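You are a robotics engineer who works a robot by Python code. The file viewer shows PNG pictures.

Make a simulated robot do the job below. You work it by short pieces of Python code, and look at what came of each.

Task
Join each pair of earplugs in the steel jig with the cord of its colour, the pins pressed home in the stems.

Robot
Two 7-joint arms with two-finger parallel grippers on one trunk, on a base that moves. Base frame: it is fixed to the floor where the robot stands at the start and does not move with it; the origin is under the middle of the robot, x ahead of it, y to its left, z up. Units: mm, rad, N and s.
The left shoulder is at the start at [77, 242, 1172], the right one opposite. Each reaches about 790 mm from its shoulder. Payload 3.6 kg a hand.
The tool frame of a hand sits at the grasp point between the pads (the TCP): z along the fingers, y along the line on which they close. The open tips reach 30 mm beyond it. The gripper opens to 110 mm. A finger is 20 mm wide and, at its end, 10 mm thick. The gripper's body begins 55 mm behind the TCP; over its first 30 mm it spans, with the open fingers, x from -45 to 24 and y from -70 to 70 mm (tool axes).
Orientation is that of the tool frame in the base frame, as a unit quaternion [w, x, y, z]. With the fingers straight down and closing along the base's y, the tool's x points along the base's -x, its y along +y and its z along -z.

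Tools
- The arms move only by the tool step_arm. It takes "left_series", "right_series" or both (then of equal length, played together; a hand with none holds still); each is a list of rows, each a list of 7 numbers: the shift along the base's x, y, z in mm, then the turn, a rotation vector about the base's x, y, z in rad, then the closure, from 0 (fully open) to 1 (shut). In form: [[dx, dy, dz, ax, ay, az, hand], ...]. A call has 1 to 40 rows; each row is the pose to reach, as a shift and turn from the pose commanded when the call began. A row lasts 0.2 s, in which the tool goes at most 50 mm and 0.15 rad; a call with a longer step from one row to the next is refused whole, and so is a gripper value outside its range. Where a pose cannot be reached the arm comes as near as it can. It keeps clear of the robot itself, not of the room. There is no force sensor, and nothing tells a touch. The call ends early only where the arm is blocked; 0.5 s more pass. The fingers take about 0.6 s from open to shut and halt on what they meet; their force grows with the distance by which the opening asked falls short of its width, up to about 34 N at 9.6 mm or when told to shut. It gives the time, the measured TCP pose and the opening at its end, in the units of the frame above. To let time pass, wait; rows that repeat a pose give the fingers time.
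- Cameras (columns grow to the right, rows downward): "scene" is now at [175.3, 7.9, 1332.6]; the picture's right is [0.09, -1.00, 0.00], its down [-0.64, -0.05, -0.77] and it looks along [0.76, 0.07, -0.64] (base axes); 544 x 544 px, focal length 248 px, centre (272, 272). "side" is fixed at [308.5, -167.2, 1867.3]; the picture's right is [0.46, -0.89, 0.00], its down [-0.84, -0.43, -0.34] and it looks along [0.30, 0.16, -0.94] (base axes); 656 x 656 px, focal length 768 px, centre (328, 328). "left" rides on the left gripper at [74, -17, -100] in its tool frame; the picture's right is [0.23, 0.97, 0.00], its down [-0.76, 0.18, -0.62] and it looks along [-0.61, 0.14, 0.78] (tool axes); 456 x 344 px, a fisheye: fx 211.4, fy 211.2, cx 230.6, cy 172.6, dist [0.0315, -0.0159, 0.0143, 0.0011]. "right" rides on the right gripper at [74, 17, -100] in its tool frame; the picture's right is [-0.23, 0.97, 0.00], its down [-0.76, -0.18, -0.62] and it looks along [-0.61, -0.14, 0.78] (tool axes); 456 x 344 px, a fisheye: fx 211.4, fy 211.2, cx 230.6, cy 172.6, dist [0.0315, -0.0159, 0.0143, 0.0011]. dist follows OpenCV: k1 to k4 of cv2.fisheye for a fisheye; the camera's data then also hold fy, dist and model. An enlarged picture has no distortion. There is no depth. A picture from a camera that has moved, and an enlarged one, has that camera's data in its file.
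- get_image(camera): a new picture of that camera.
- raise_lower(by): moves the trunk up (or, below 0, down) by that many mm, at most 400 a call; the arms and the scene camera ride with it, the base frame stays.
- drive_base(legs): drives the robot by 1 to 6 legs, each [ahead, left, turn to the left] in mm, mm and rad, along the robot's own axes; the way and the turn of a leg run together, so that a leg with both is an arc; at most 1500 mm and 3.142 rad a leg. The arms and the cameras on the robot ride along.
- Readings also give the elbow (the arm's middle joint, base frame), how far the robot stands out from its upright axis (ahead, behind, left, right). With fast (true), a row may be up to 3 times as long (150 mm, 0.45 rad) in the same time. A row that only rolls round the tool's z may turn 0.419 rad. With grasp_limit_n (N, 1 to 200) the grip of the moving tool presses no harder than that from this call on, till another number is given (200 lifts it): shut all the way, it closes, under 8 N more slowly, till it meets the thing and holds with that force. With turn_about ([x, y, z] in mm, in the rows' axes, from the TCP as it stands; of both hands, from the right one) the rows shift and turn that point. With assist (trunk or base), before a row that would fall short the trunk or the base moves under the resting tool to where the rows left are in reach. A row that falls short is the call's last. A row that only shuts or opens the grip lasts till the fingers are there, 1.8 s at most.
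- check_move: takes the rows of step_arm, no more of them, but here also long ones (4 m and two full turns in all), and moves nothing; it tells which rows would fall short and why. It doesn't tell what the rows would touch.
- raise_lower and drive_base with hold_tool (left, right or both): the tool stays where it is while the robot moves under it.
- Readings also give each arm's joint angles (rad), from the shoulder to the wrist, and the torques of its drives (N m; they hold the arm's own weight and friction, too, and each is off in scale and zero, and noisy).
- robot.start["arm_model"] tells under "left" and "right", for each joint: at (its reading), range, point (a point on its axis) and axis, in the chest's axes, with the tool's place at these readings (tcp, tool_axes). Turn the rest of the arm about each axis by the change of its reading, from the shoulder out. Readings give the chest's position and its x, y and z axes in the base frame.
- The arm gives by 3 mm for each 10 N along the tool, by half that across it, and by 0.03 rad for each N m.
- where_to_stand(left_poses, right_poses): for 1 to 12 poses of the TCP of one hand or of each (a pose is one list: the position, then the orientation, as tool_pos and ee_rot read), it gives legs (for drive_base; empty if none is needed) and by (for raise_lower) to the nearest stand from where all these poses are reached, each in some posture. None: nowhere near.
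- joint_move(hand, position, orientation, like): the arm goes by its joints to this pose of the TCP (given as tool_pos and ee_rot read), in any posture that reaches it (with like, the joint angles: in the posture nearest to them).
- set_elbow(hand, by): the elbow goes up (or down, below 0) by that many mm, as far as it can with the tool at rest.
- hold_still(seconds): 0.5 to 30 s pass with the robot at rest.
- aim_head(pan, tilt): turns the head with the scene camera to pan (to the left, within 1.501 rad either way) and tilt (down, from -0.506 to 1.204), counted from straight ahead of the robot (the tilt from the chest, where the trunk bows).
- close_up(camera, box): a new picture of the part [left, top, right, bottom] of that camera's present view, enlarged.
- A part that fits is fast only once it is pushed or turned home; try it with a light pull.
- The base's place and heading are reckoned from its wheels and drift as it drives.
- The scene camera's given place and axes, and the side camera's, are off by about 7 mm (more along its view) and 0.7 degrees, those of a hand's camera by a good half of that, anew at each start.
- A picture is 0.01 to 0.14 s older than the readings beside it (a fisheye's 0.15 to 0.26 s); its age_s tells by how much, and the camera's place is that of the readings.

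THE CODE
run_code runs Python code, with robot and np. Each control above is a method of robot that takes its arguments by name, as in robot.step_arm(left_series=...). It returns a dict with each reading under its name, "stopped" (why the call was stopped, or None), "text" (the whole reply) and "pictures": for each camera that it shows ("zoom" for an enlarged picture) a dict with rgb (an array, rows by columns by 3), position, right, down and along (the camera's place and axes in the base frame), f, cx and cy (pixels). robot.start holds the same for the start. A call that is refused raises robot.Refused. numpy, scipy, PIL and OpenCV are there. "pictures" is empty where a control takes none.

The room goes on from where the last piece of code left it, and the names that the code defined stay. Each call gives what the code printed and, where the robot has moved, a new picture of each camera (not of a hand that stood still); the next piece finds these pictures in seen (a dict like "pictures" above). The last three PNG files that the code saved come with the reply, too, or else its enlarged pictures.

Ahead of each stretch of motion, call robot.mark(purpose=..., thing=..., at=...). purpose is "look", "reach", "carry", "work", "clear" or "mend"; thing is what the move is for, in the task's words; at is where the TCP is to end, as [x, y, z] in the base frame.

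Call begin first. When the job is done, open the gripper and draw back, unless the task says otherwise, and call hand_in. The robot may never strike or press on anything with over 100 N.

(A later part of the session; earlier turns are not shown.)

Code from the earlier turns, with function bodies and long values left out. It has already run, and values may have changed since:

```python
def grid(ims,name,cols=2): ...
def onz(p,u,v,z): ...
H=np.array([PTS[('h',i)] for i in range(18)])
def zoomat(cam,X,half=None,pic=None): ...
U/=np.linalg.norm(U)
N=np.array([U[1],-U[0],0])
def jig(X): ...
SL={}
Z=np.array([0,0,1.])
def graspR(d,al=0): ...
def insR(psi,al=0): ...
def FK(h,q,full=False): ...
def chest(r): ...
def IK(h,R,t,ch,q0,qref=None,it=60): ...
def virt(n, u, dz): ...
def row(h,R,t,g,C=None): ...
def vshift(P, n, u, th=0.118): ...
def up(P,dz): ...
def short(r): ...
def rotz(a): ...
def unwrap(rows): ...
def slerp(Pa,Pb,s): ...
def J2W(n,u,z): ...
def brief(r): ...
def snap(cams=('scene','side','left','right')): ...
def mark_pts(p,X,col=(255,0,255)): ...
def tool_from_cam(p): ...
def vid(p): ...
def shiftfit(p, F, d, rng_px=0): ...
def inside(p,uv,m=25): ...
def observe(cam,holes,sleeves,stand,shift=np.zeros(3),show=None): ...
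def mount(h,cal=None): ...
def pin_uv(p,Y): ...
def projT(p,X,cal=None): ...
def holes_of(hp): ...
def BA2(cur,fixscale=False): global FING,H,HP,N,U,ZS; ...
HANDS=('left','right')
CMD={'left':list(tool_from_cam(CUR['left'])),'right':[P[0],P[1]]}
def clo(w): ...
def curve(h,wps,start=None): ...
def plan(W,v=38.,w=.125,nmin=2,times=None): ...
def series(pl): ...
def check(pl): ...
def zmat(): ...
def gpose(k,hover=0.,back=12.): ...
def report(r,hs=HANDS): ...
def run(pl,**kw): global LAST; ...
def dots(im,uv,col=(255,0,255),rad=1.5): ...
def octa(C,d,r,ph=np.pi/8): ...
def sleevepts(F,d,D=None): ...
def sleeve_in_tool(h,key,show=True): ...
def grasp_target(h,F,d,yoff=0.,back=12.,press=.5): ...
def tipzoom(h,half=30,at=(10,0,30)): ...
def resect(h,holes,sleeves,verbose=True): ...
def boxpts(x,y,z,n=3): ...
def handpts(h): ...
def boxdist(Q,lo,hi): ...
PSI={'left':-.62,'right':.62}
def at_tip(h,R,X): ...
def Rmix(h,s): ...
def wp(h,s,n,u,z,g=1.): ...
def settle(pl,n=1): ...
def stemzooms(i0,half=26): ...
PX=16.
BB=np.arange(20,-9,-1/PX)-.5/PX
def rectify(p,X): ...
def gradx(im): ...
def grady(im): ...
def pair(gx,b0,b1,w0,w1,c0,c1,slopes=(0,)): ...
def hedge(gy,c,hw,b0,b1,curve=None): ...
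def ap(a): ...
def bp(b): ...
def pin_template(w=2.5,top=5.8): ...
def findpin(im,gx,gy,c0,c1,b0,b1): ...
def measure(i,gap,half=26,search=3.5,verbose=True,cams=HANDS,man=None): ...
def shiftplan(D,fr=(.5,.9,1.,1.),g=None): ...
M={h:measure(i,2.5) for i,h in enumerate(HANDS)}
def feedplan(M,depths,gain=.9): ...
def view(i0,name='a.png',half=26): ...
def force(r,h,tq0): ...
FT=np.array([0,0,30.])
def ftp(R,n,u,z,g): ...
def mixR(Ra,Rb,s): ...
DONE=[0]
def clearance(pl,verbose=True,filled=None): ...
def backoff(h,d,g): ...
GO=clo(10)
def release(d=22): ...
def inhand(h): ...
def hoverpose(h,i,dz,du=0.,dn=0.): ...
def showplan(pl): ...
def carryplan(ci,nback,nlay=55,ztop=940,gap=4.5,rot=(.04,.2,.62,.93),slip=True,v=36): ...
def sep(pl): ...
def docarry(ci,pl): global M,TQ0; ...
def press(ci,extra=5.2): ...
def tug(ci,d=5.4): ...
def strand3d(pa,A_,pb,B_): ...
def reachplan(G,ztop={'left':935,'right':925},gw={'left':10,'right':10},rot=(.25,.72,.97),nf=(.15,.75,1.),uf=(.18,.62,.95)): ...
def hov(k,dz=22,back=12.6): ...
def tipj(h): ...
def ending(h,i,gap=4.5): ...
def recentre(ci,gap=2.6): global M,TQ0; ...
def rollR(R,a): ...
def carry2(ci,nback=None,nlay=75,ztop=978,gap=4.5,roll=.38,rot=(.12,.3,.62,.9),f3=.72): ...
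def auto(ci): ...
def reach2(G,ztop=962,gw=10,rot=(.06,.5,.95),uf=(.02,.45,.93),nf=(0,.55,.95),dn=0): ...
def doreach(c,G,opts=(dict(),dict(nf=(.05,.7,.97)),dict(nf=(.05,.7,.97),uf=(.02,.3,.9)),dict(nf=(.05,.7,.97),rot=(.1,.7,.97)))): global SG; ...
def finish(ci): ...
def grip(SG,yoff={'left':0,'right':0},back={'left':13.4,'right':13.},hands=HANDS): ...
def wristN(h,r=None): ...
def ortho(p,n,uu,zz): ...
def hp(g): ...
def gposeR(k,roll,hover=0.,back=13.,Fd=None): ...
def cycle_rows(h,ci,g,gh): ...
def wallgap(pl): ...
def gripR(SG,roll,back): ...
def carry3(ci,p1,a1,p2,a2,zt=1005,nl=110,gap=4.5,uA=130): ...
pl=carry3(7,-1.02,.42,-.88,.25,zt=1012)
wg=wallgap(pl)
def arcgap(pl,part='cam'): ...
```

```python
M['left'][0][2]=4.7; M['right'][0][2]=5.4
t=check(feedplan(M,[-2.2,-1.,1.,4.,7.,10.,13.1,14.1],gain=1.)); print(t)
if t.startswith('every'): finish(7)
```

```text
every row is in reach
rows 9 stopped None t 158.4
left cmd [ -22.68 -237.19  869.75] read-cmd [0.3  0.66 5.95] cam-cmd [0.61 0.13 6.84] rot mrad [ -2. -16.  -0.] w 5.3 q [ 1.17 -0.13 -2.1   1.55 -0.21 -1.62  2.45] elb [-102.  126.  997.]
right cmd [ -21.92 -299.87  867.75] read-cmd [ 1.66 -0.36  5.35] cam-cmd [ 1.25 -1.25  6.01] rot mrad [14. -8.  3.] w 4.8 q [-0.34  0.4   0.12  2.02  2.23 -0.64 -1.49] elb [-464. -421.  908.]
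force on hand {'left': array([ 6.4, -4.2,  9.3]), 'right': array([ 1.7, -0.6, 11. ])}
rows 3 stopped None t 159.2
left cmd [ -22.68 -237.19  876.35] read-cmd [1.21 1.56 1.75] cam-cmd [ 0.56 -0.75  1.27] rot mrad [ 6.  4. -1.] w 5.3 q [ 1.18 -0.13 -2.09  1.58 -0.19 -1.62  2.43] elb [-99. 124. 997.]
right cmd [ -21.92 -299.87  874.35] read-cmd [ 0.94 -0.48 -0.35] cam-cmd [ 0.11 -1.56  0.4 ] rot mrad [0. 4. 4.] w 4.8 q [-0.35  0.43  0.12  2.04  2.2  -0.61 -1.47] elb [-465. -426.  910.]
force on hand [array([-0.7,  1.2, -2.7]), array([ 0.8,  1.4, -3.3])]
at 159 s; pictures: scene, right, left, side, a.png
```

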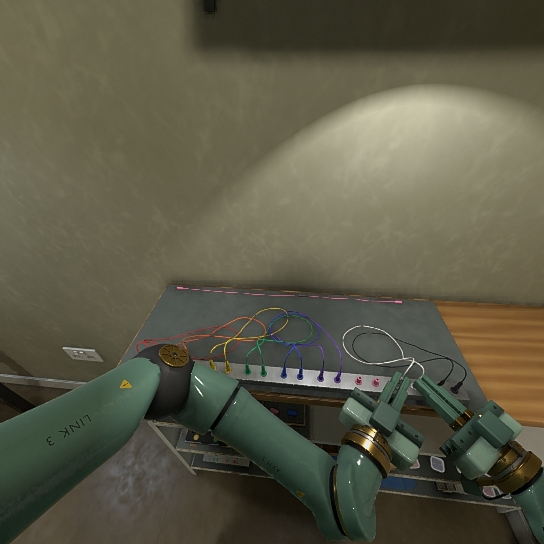

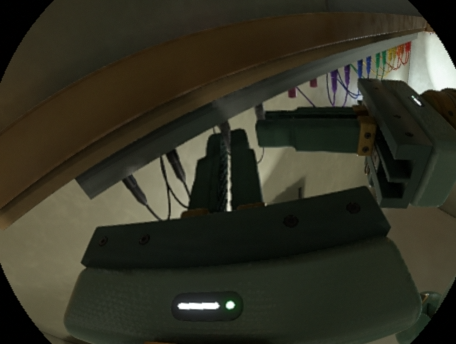

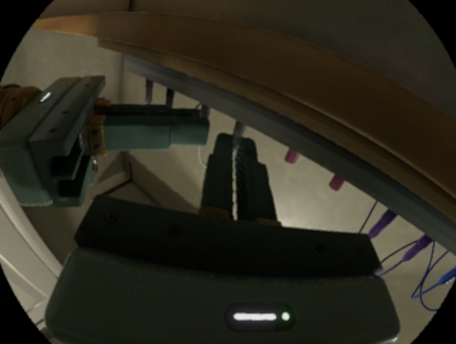

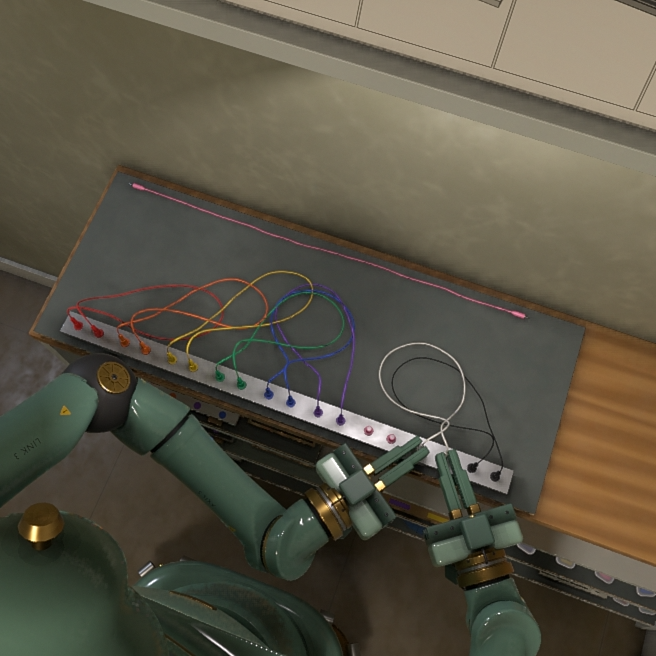

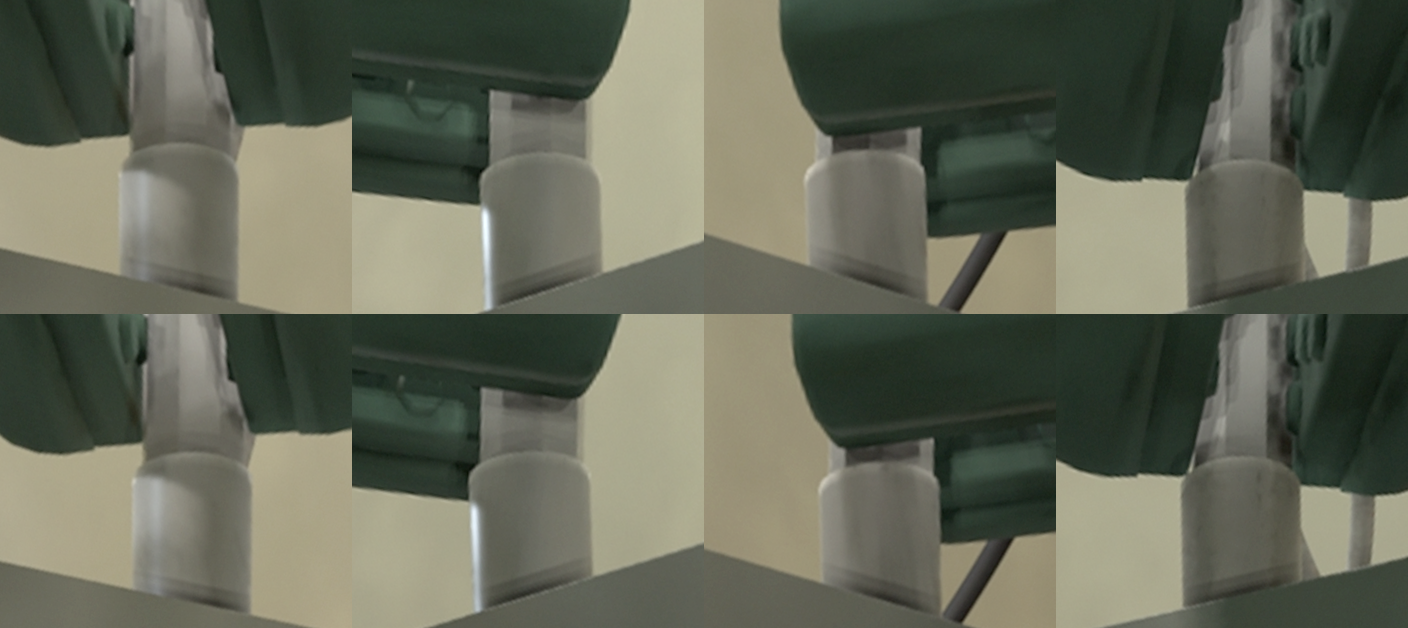

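```python
r=release()
BETA=.5; BIAS={'left':.0*N+.6*U+1.2*Z,'right':.3*N-.4*U-.2*Z}
def rake(h,ne,ze,F=None,back=13.):
    F=SL[('pink',h)][0] if F is None else F; s=1 if h=='left' else -1
    R=rollR(graspR(U*s),BETA); E=J2W(ne,jig(F)[1]-s*back,zmat()+ze)
    return R,E-R@[0,-s*9.5,30]-BIAS[h]
G={}
for h in HANDS:
    R,t=rake(h,246.5,0); G[h]=(R,t-R[:,2]*24)
    print(h,jig(t+R@FT),jig(t+R@[0,(-9.5 if h=='left' else 9.5),30]))
for kw in(dict(nf=(0,.45,.9)),dict(nf=(.03,.6,.9)),dict(nf=(.03,.6,.9),rot=(.1,.7,.97))):
    pl=reach2(G,gw=0,**kw); t=check(pl); print(t[:160])
    if t.startswith('every'): break
clearance(pl); wg=wallgap(pl); print(arcgap(pl),arcgap(pl,'body'),arcgap(pl,'fing'),arcgap(pl,'wrist'))
```

```text
rows 3 stopped None t 161.1
left cmd [ -40.59 -224.41  876.35] read-cmd [0.79 0.55 1.25] cam-cmd [2.74 1.14 0.65] rot mrad [ 4. -0.  0.] w 10.0 q [ 1.15 -0.08 -2.09  1.65 -0.21 -1.67  2.41] elb [-102.  142.  990.]
right cmd [ -39.82 -312.66  874.35] read-cmd [-0.13  0.99  1.65] cam-cmd [-0.   -0.29  0.84] rot mrad [ 6.  3. -1.] w 10.2 q [-0.41  0.41  0.18  2.06  2.26 -0.67 -1.49] elb [-483. -422.  917.]
left [254.84 267.52 833.66] [246.5  267.52 829.11]
right [ 254.54 -321.43  835.06] [ 246.2  -321.43  830.51]
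every row is in reach
(table plugs arcs wall) {'l-fing': '18@19 18@0 12@0 19', 'l-body': '40@0 42@0 32@8 19', 'l-wrist': '87@0 110@0 73@7 63', 'l-cam': '71@0 69@6 12@7 87', 'r-fing': '19@19 16@0 7@1 19', 'r-body': '38@0 51@0 32@8 20', 'r-wrist': '85@0 122@0 85@8 64', 'r-cam': '70@0 83@7 41@8 87'}
hand gap 56 0
wall gap {'left': (np.float64(14.5), 19), 'right': (np.float64(14.8), 19)}
12.340761951189881 32.96160552653935 7.295512922667348 73.57941793207165
at 161 s; pictures: scene, right, left, side
```

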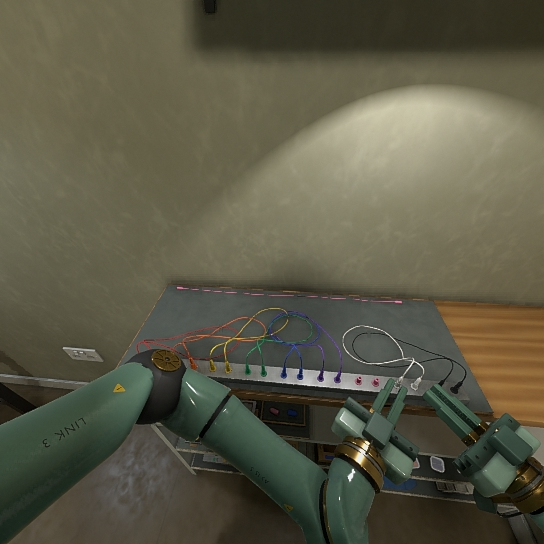

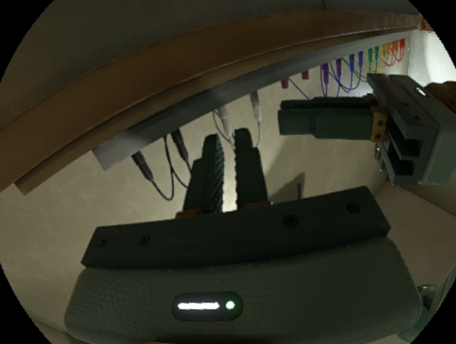

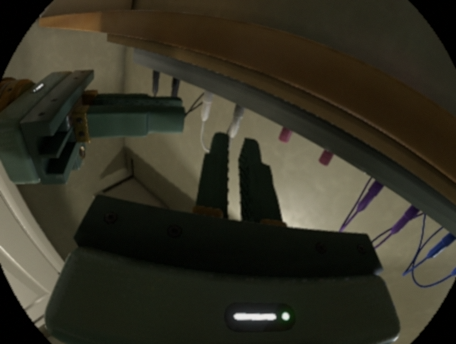

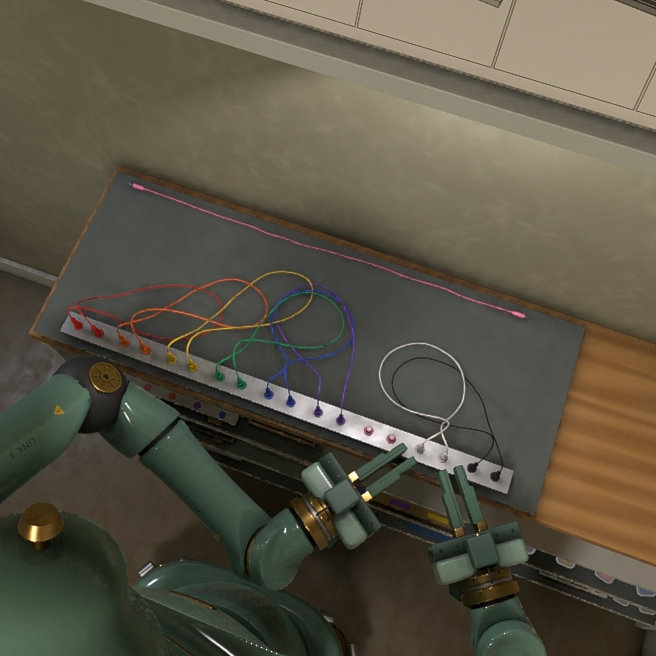

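```python
pl=reach2(G,gw=0,nf=(0,.45,.9),ztop=970); t=check(pl); print(t,arcgap(pl)); wg=wallgap(pl)
if t.startswith('every') and wg>7:
    robot.mark(purpose='reach',thing='pink cord, both ends (to draw them from the wall)',at=[float(a) for a in rake('left',246.5,0)[1]])
    r=run(pl); SG={h:sleeve_in_tool(h,('pink',h)) for h in G}; grid([SG[h][2] for h in G],'a.png')
```

```text
every row is in reach 19.51183060369598
wall gap {'left': (np.float64(14.5), 19), 'right': (np.float64(14.8), 19)}
rows 21 stopped None t 165.8
left cmd [228.95 267.52 881.05] read-cmd [-2.04  1.67 -0.15] cam-cmd [ 0.36  0.69 -2.44] rot mrad [ 2.  1. -0.] w 0.0 q [ 1.81  0.7  -2.15  1.31  1.6  -0.79 -0.58] elb [ -99.  375. 1177.]
right cmd [ 228.65 -321.43  882.45] read-cmd [ 0.64 -0.07 -0.55] cam-cmd [ 0.37 -1.06  0.97] rot mrad [ 7.  2. -4.] w 0.1 q [ 1.08  0.58 -0.85  1.35  1.18 -1.54 -0.57] elb [-122. -445. 1022.]
('pink', 'left') map [237.99 281.12 833.31] seen [237.43 282.8  833.31] in tool [ 14.52 -14.57  43.69] [ 1.   -0.01 -0.  ] 0.77
('pink', 'right') map [ 237.92 -334.83  833.31] seen [ 239.62 -335.29  833.31] in tool [13.1  14.55 49.03] [ 1.   -0.   -0.01] 0.65
at 166 s; pictures: scene, right, left, side, a.png
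```

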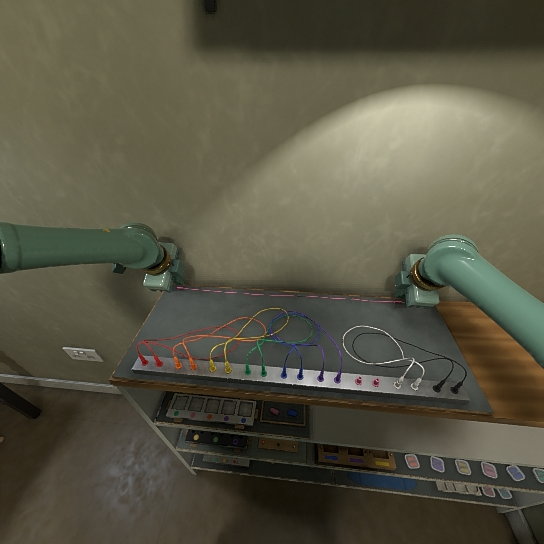

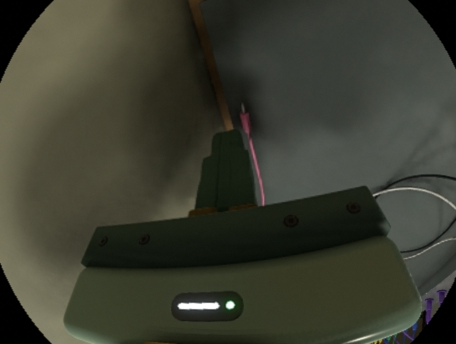

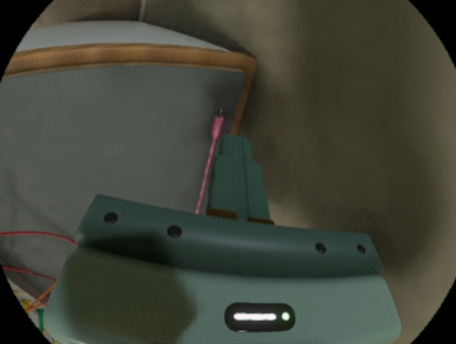

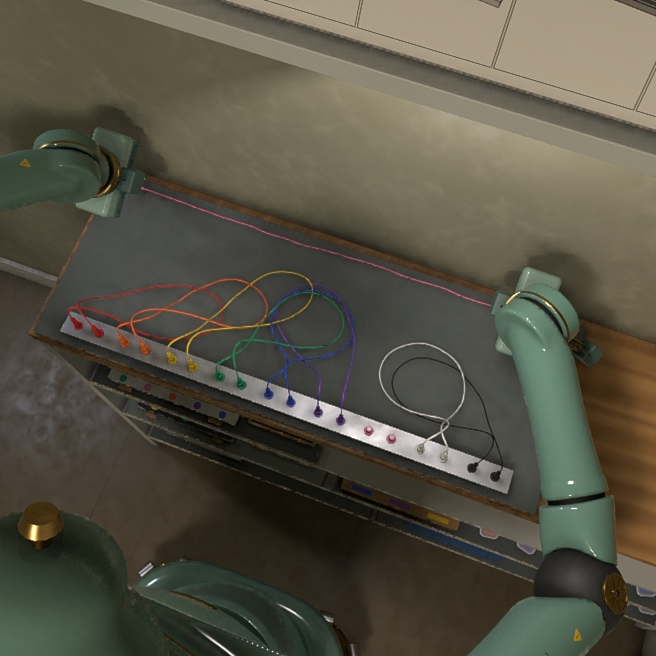

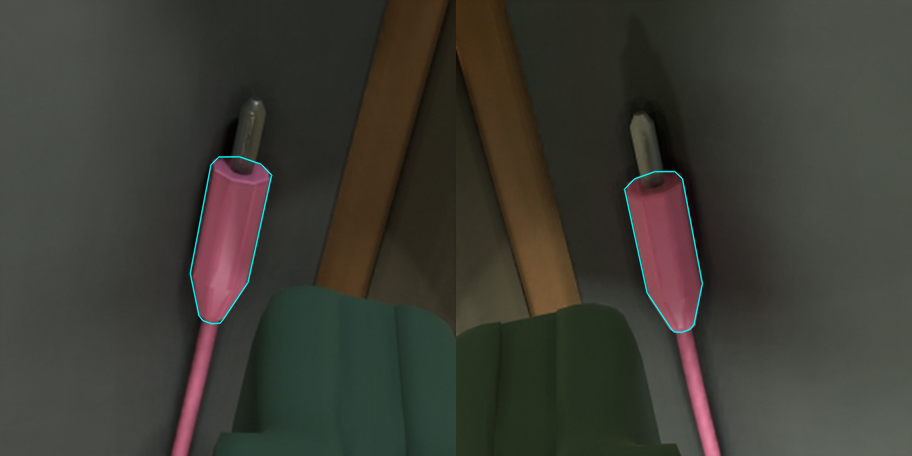

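```python
pl={}
for h in HANDS:
    R,t=CMD[h]; s=1 if h=='left' else -1; z=R[:,2]; t1=t+z*(23. if h=='left' else 24.)
    pl[h]=[(R,t+(t1-t)*f,1.) for f in(.3,.7,.95)]+[(R,t1-N*d-U*s*d*.05,1.) for d in(2,10,22,34,44,49)]
wg=wallgap(pl); t=check(pl); print(t)
if t.startswith('every') and wg>6:
    robot.mark(purpose='work',thing='draw the pink sleeves away from the wall',at=[float(a) for a in pl['left'][-1][1]])
    r=run(pl)
    grid([tipzoom(h,45,(10,-10 if h=='left' else 10,30))['rgb'] for h in HANDS],'a.png')
```

```text
wall gap {'left': (np.float64(4.0), 2), 'right': (np.float64(3.9), 2)}
every row is in reach
at 166 s; pictures: scene, side
```

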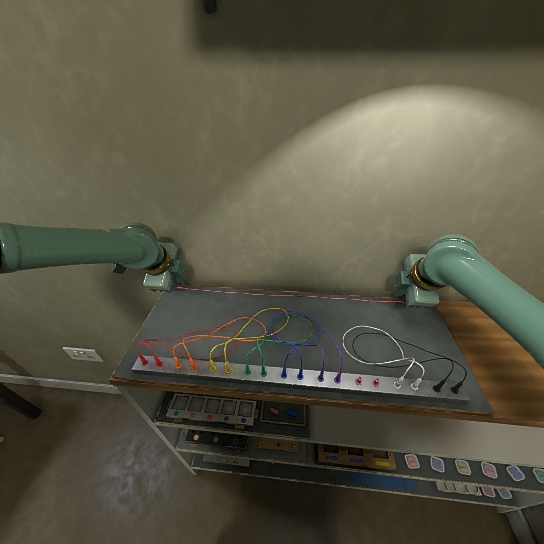

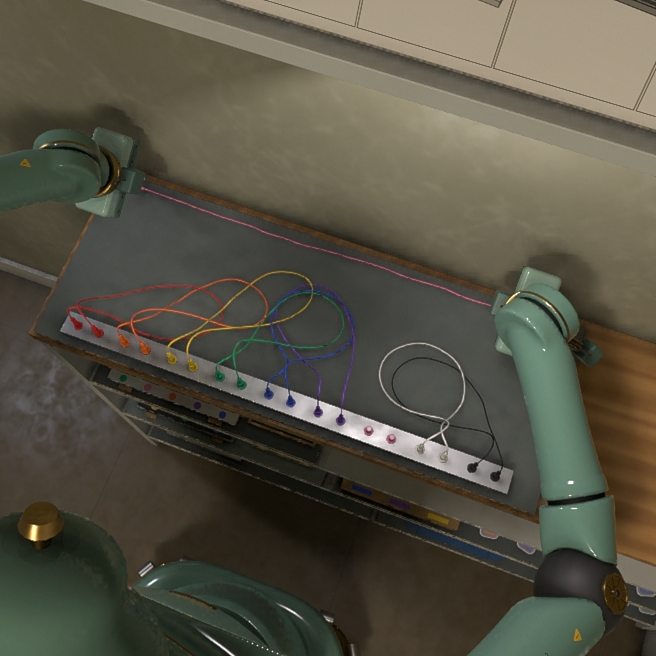

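```python
Pp=np.vstack([boxpts((-24,24),(-56,56),(-108,-55)),boxpts((-10,10),(-10,10),(-55,30))])
g=min(271-jig(t+Pp@R.T)[:,0].max() for h in HANDS for R,t,_ in pl[h]); print(g)
if g>6:
    robot.mark(purpose='work',thing='draw the pink sleeves away from the wall',at=[float(a) for a in pl['left'][-1][1]])
    r=run(pl)
    PZ={h:tipzoom(h,45,(10,-10 if h=='left' else 10,30)) for h in HANDS}
    grid([PZ[h]['rgb'] for h in HANDS],'a.png')
```

```text
8.26245068946281
rows 9 stopped None t 168.1
left cmd [190.97 265.07 860.87] read-cmd [-0.85 -0.23  2.03] cam-cmd [ 0.65 -0.35  1.38] rot mrad [ 5. -5. -0.] w 0.0 q [ 1.78  0.8  -2.12  1.49  1.39 -0.82 -0.39] elb [-119.  396. 1169.]
right cmd [ 191.15 -318.98  861.39] read-cmd [-0.1   0.36  2.51] cam-cmd [0.13 0.79 1.29] rot mrad [ 8.  1. -4.] w 0.1 q [ 0.98  0.66 -0.86  1.53  1.15 -1.54 -0.47] elb [-151. -465. 1008.]
at 168 s; pictures: scene, right, left, side, a.png
```

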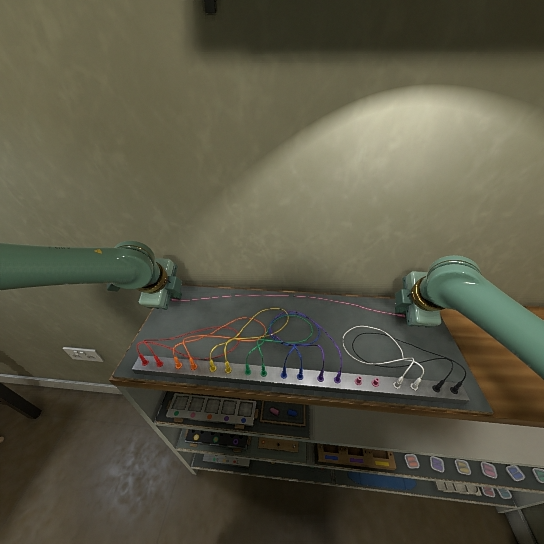

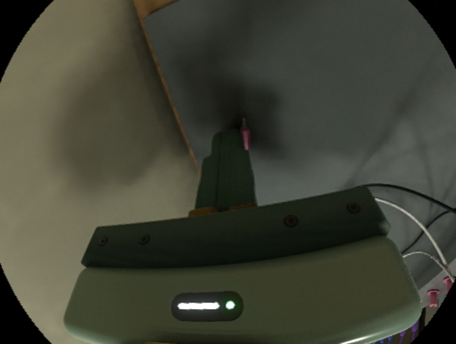

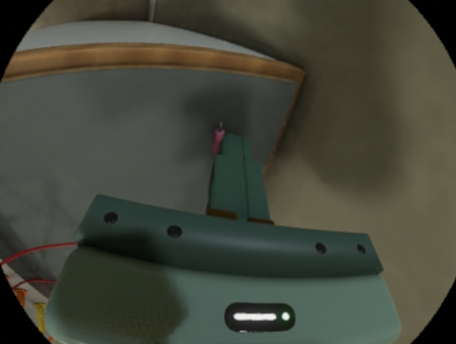

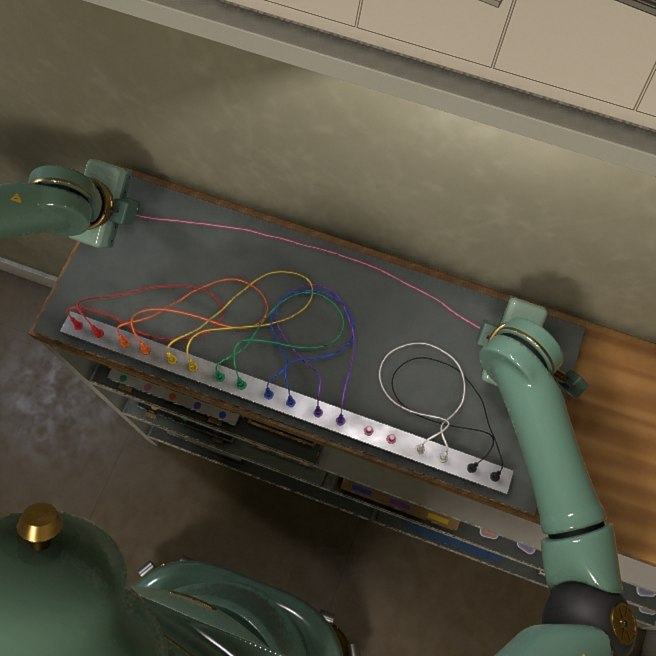

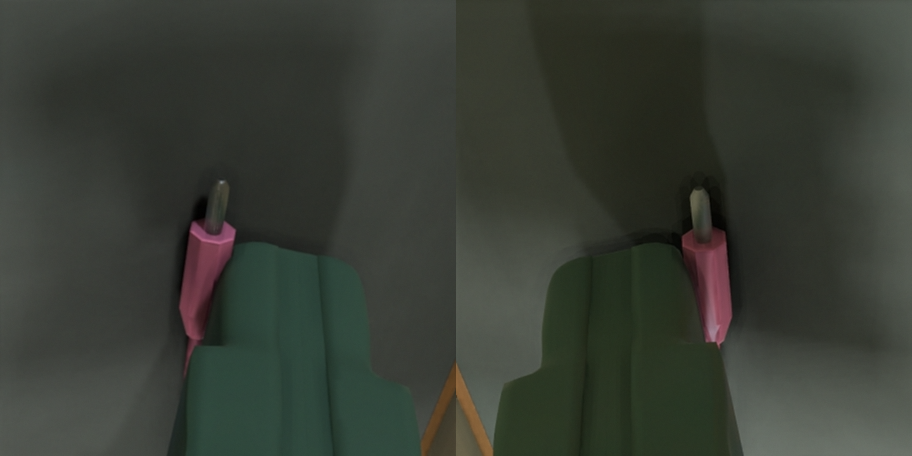

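```python
for h,a,b in(('left',(213,232),(194,338)),('right',(248,241),(258,345))):
    F=onz(PZ[h],*a,ZS); d=F-onz(PZ[h],*b,ZS); L=np.linalg.norm(d); d/=L; SL[('pink',h)]=(F,d); print(jig(F),L,d@N)
W={}
for h in HANDS:
    g=hov(('pink',h),22,13.); R0=CMD[h][0]; n0,u0,z0=jig(CMD[h][1]+R0@FT)
    W[h]=[ftp(mixR(R0,g[0],.1),n0-1,u0,z0+13,1.),ftp(mixR(R0,g[0],.6),n0-7,u0,z0+22,clo(8)),(*g,GO)]
pl=settle(plan(W,v=20,w=.12,times=[1.5,1,1.5])); wg=wallgap(pl); clearance(pl); t=check(pl); print(t)
if t.startswith('every') and wg>8:
    robot.mark(purpose='reach',thing='pink cord, both ends',at=[float(a) for a in gpose(('pink','left'))[1]])
    r=run(pl); SG={h:sleeve_in_tool(h,('pink',h)) for h in HANDS}; grid([SG[h][2] for h in HANDS],'a.png')
```

```text
[193.11 277.05 833.31] 17.97442821671479 -0.04216225074696131
[ 191.99 -328.66  833.31] 18.17632286482144 -0.12163660995689966
wall gap {'left': (np.float64(20.4), 6), 'right': (np.float64(19.2), 6)}
(table plugs arcs wall) {'l-fing': '1@0 150@0 107@0 57', 'l-body': '54@0 101@0 40@0 20', 'l-wrist': '121@0 120@0 47@0 33', 'l-cam': '93@0 140@0 87@0 82', 'r-fing': '1@0 151@0 107@0 57', 'r-body': '54@0 101@0 41@0 19', 'r-wrist': '121@0 120@0 47@0 34', 'r-cam': '93@0 123@0 58@0 88'}
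hand gap 480 6
every row is in reach
rows 8 stopped None t 171.0
left cmd [193.66 263.46 881.11] read-cmd [-0.38  1.6  -0.01] cam-cmd [ 1.43 -0.1   0.89] rot mrad [ 2.  3. -5.] w 10.2 q [ 1.75  0.55 -2.03  0.94  2.27 -1.45 -0.78] elb [ -71.  327. 1162.]
right cmd [ 193.27 -315.35  882.51] read-cmd [0.77 0.6  0.69] cam-cmd [ 0.69 -0.98 -0.09] rot mrad [-1. -3. -4.] w 10.1 q [ 1.26  0.43 -0.9   1.    1.67 -2.08 -0.35] elb [ -82. -404. 1056.]
('pink', 'left') map [193.11 277.05 833.31] seen [192.02 276.89 833.31] in tool [13.53 -2.45 48.73] [ 0.99 -0.12  0.  ] 0.69
('pink', 'right') map [ 191.99 -328.66  833.31] seen [ 190.53 -330.88  833.31] in tool [14.84  1.75 49.11] [1.   0.06 0.  ] 0.72
at 171 s; pictures: scene, right, left, side, a.png
```

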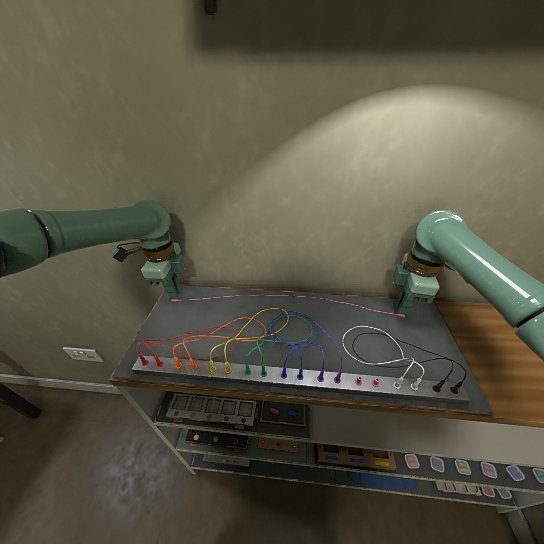

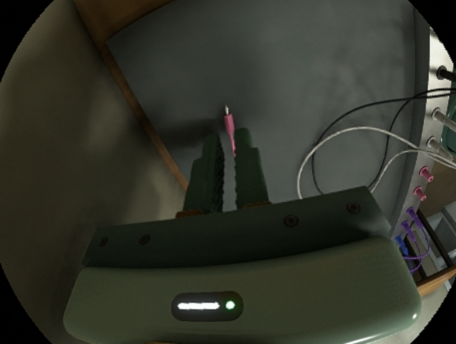

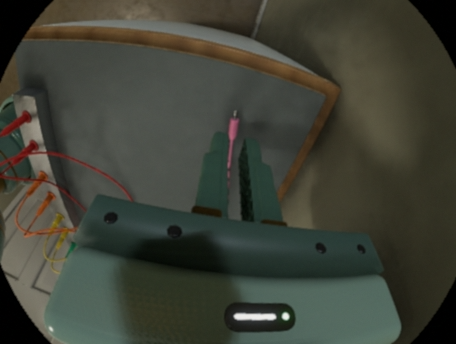

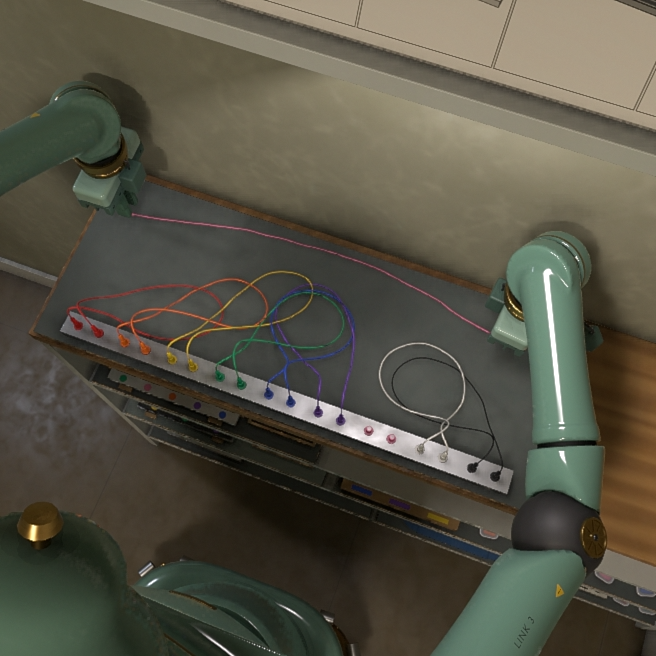

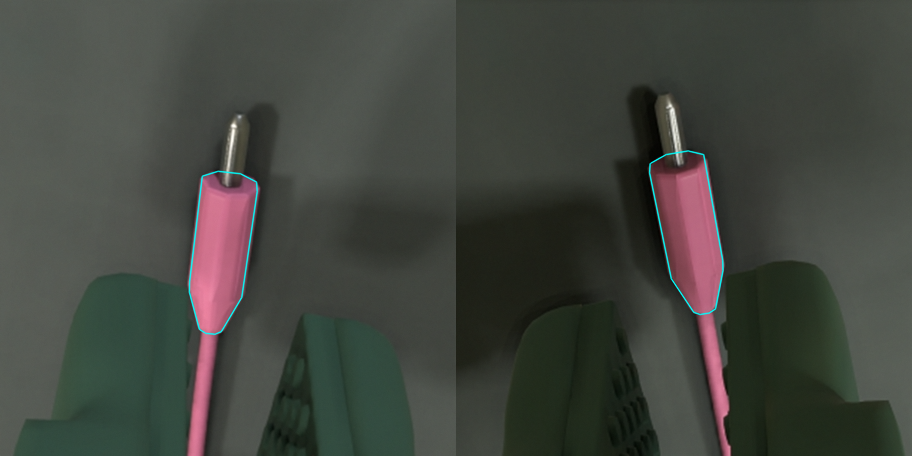

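```python
r=grip(SG,back={'left':13.7,'right':13.2})
grid([inhand(h) for h in HANDS],'a.png',2)
TIP={h:np.array([20.7,0,27.2]) for h in HANDS}
BIAS={'left':-.3*N+.8*U+1.0*Z,'right':-.8*N-.9*U+.4*Z}
pl=carry2(6,None,nlay=105,ztop=990,rot=(.1,.25,.58,.88),f3=.76); wg=wallgap(pl); clearance(pl); showplan(pl); print(check(pl))
```

```text
rows 5 stopped None t 172.8
left cmd [192.76 263.4  858.1 ] read-cmd [0.33 1.79 2.  ] cam-cmd [0.25 1.2  1.65] rot mrad [ 0. -2.  2.] w 5.0 q [ 1.7   0.53 -2.03  0.91  2.25 -1.4  -0.69] elb [ -73.  326. 1150.]
right cmd [ 192.16 -316.9   858.8 ] read-cmd [ 0.31 -0.89  0.8 ] cam-cmd [ 0.11 -1.25  1.88] rot mrad [ 1.  1. -7.] w 5.1 q [ 1.23  0.42 -0.9   0.96  1.62 -2.01 -0.35] elb [ -85. -399. 1046.]
wall gap {'left': (np.float64(19.1), 1), 'right': (np.float64(19.5), 0)}
(table plugs arcs wall) {'l-fing': '0@0 14@25 8@20 66', 'l-body': '33@25 23@24 11@20 19', 'l-wrist': '68@25 91@25 72@19 34', 'l-cam': '50@20 66@19 26@17 91', 'r-fing': '0@0 15@25 8@20 67', 'r-body': '34@25 23@25 10@20 19', 'r-wrist': '68@25 90@25 72@19 35', 'r-cam': '50@20 66@19 25@17 92'}
hand gap 28 25
[189. 284. 832.] [ 188. -337.  832.] ; [189. 282. 855.] [ 188. -336.  856.] ; [177. 279. 926.] [ 176. -332.  926.] ; [155. 253. 975.] [ 155. -321.  975.] ; [137. 211. 990.] [ 137. -307.  990.] ; [128. 145. 989.] [ 128. -292.  989.] ; [121.  60. 989.] [ 121. -276.  989.] ; [112. -22. 989.] [ 112. -261.  989.] ; [ 93. -87. 988.] [  93. -247.  988.] ; [  50. -144.  966.] [  50. -235.  966.] ; [  14. -173.  927.] [  14. -222.  928.] ; [   1. -180.  883.] [   2. -213.  884.] ; [   0. -182.  867.] [   1. -212.  868.] ; [   0. -182.  867.] [   1. -212.  867.] ; 
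every row is in reach
at 173 s; pictures: scene, right, left, side, a.png
```

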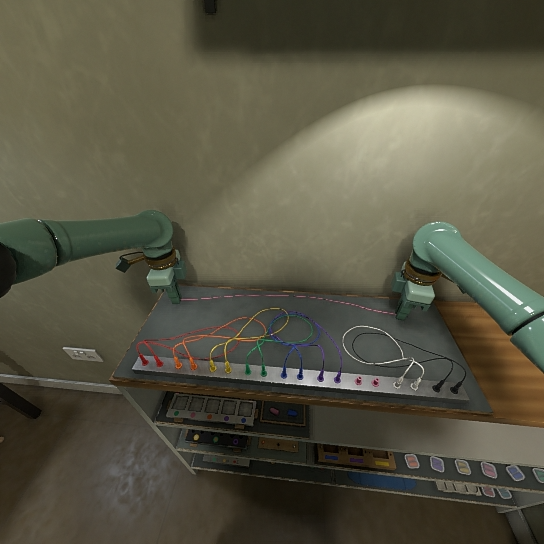

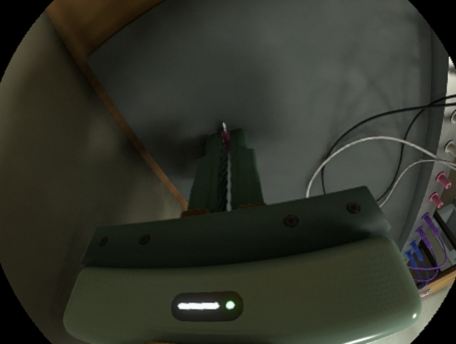

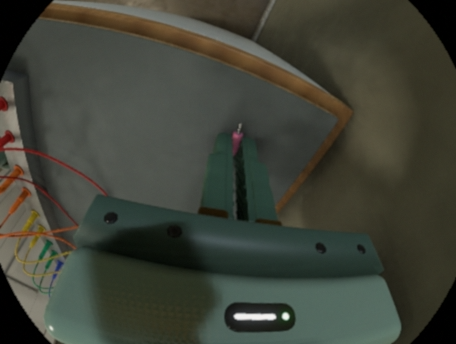

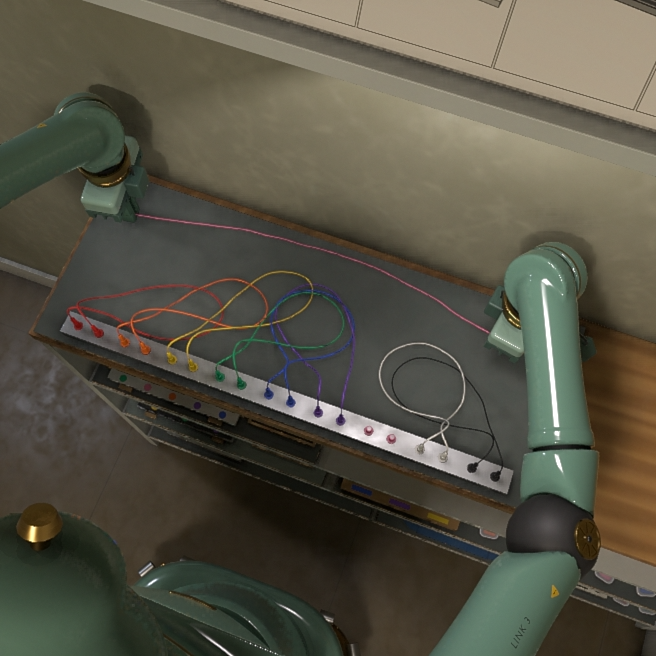

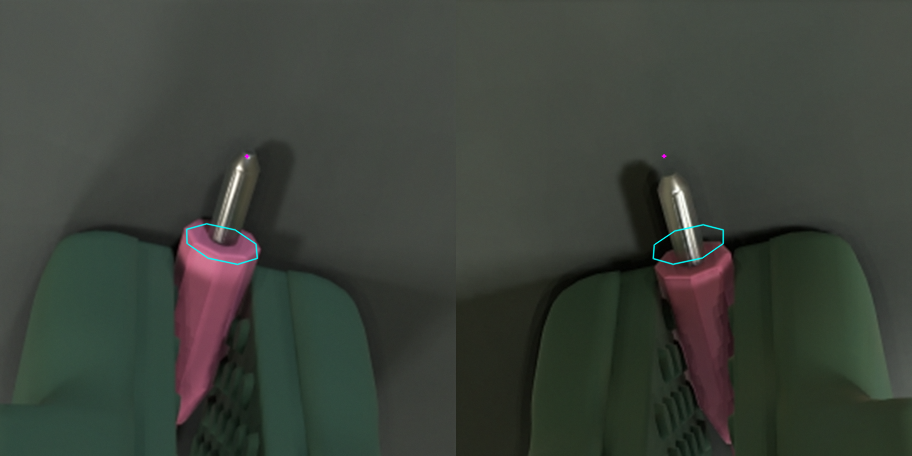

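```python
print(TIP,BIAS,DONE)
print({h:(np.round(jig(CMD[h][0]),1) if isinstance(CMD[h],(list,tuple)) else CMD[h]) for h in CMD})
```

```text
{'left': array([20.7,  0. , 27.2]), 'right': array([20.7,  0. , 27.2])} {'left': array([-0.39,  0.76,  1.  ]), 'right': array([-0.69, -0.99,  0.4 ])} [0, 5, 2, 8, 4, 1, 3, 7]
{'left': array([[-510.9,    1. ,   -0. ],
       [-509.7,    0.2,   -0. ],
       [-510.7,   -0. ,   -1. ]]), 'right': array([[-510.9,   -1. ,    0. ],
       [-511.7,    0.2,   -0. ],
       [-510.7,   -0. ,   -1. ]])}
at 173 s; pictures: none, as the robot has not moved
```

```python
TIP['right']=np.array([19.1,0,27.2])
pl=carry2(6,None,nlay=105,ztop=990,rot=(.1,.25,.58,.88),f3=.76)
docarry(6,pl)
```

```text
(table plugs arcs wall) {'l-fing': '0@0 14@25 8@20 66', 'l-body': '33@25 23@24 11@20 19', 'l-wrist': '68@25 91@25 72@19 34', 'l-cam': '50@20 66@19 26@17 91', 'r-fing': '0@0 13@25 7@20 67', 'r-body': '32@25 23@24 11@20 19', 'r-wrist': '67@25 90@25 71@19 35', 'r-cam': '49@20 66@19 24@17 92'}
hand gap 28 25
slack [  0.2   1.4   3.3   6.   10.3  22.9  44.6  70.1  96.4 131.2 173.6]
every row is in reach
rows 27 stopped None t 178.6
left cmd [ -21.84 -165.83  887.45] read-cmd [ 0.37 -0.1  -0.65] cam-cmd [ 0.96 -1.14 -0.82] rot mrad [ 3. -0. -4.] w 4.9 q [ 0.95  0.21 -1.82  1.82 -0.53 -1.36  2.1 ] elb [-138.  226.  950.]
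right cmd [ -21.34 -227.74  886.45] read-cmd [ 1.38 -0.32 -0.65] cam-cmd [ 1.15 -0.41 -1.58] rot mrad [ 5.  2. -2.] w 5.1 q [-0.1   0.88 -0.55  2.14  1.21  0.29 -0.81] elb [-381. -523.  962.]
  12 left stem c 0.54 w 7.25 top -1.44 | pin c 1.34 tip 0.85 slope 0.00 score 2.26
  12 right stem c 1.08 w 7.29 top -0.88 | pin c 0.84 tip 1.10 slope 0.02 score 2.03
hole 12 pin minus hole: N -0.93 U -0.43 z 2.01 [2.23 1.79] lean N 0.02 U -0.01
  13 left stem c 0.08 w 7.25 top -1.38 | pin c -0.73 tip 2.80 slope 0.00 score 2.31
  13 right stem c 0.80 w 7.65 top 0.13 | pin c 0.47 tip 1.56 slope 0.00 score 2.58
hole 13 pin minus hole: N 0.50 U 0.63 z 3.16 [4.38 1.95] lean N -0.00 U -0.00
at 179 s; pictures: scene, right, left, side, a.png, b.png
```

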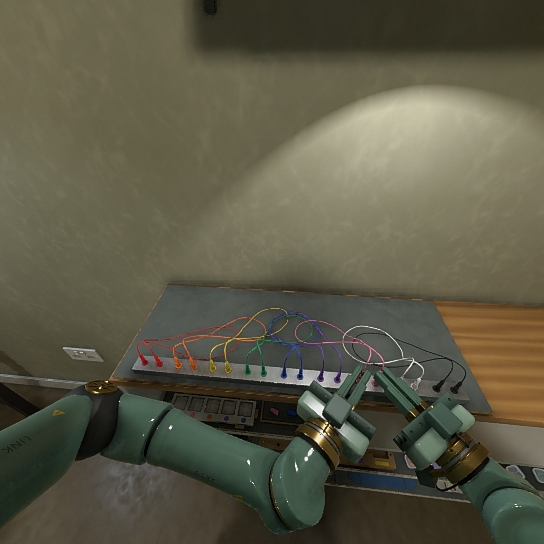

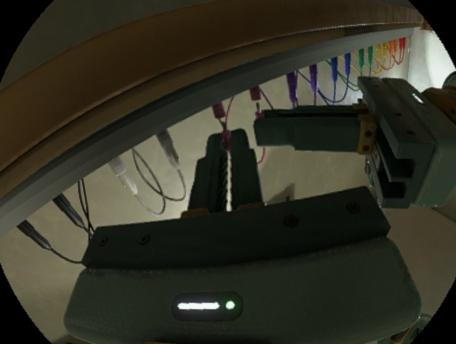

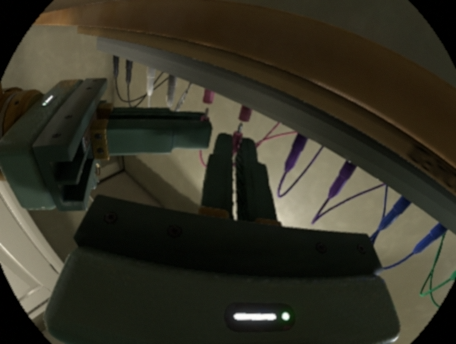

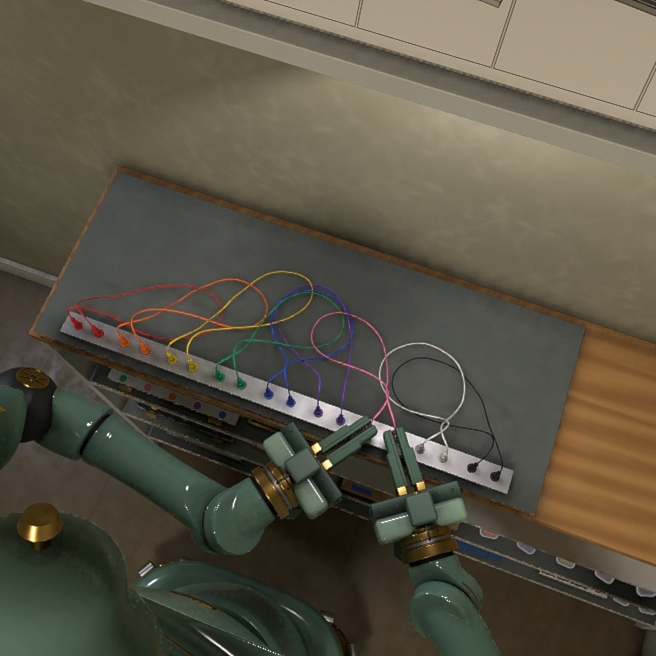

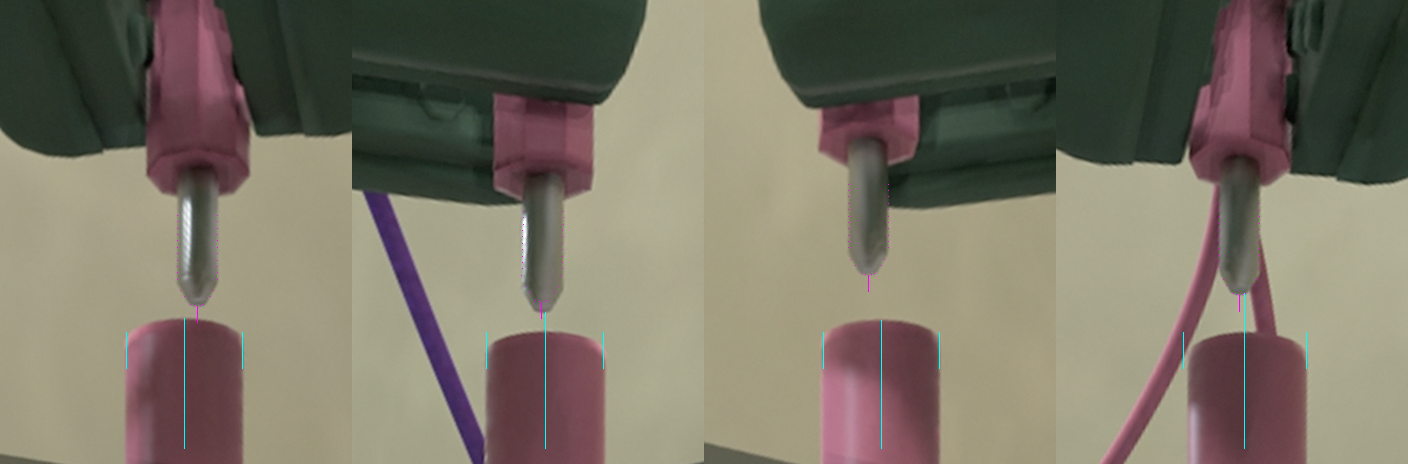

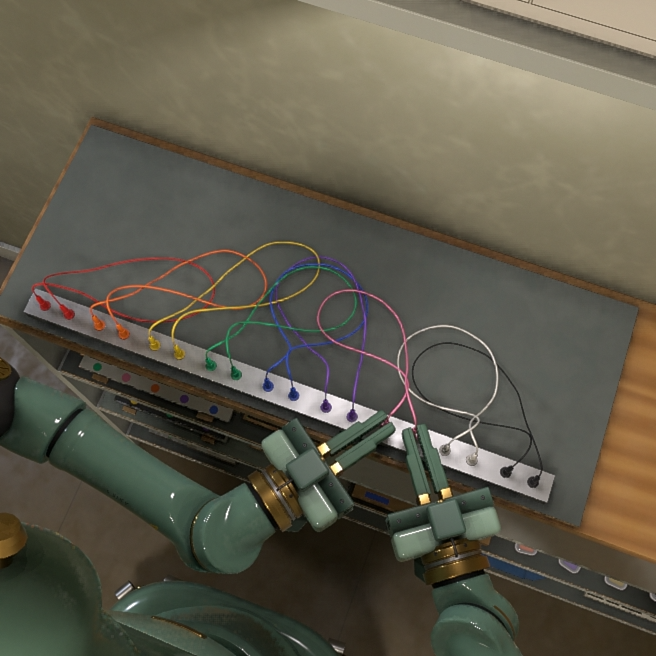

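```python
i=13; rows=[]
for h,(sc,pc,pt,top_px) in zip(HANDS,[(0.08,-0.73,2.80,320),(0.99,0.47,1.56,333)]):
    p=zoomat(h,H[i]+Z*5,half=26); im,a,f,el=rectify(p,H[i]); te=np.tan(el)
    st_=BB[0]-top_px/PX-3.6*te
    rows.append((a,f,te,sc,st_,pc,pt)); print(h,te,st_)
A_=np.array([o[0][:2] for o in rows]); off=np.r_[np.linalg.solve(A_,[o[5]-o[3] for o in rows]),0]
hz=[o[6]-o[4]+(off@o[1])*o[2]+.5*o[2] for o in rows]; off[2]=np.mean(hz)
print(off@N,off@U,hz)
OFF13=off
```

```text
left 0.37573800743758423 -1.3839068267753032
right 0.42383648490800585 -2.369561345668821
0.3388023948901588 0.7614316912879082 [np.float64(4.298083957397104), np.float64(4.417515698462431)]
at 179 s; pictures: 1059_zoom.png, 1060_zoom.png
```

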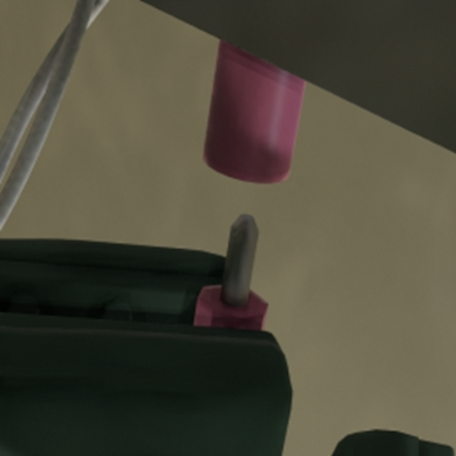

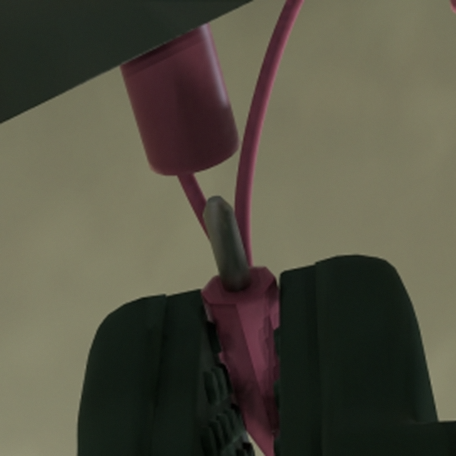

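```python
M['right']=(OFF13,M['right'][1],M['right'][2])
finish(6); print(DONE)
```

```text
rows 9 stopped None t 180.5
left cmd [ -20.91 -165.4   871.34] read-cmd [-0.98  1.83  4.46] cam-cmd [0.01 0.22 3.02] rot mrad [ -2. -16.  -1.] w 4.9 q [ 0.94  0.2  -1.84  1.77 -0.57 -1.36  2.15] elb [-141.  220.  946.]
right cmd [ -21.68 -228.5   867.99] read-cmd [0.09 0.34 3.21] cam-cmd [ 0.18 -0.75  3.57] rot mrad [ 12. -13.  -3.] w 5.1 q [-0.06  0.89 -0.63  2.08  1.09  0.38 -0.73] elb [-373. -526.  964.]
force on hand {'left': array([ 3.8, -2.1,  9.2]), 'right': array([ 0.2, -1.5, 11. ])}
rows 3 stopped None t 181.1
left cmd [ -20.91 -165.4   877.94] read-cmd [ 1.04 -0.63 -2.04] cam-cmd [ 1.23 -0.18 -1.68] rot mrad [ 5.  7. -5.] w 4.9 q [ 0.94  0.21 -1.83  1.8  -0.54 -1.35  2.12] elb [-139.  230.  946.]
right cmd [ -21.68 -228.5   874.59] read-cmd [ 0.64  0.67 -0.29] cam-cmd [ 1.   -0.25 -0.12] rot mrad [ 4.  3. -1.] w 5.1 q [-0.08  0.89 -0.6   2.11  1.14  0.34 -0.76] elb [-377. -527.  960.]
force on hand [array([-2.1, -0.4, -3.7]), array([ 0.5,  0.6, -1.8])]
[0, 5, 2, 8, 4, 1, 3, 7, 6]
at 181 s; pictures: scene, right, left, side, a.png
```

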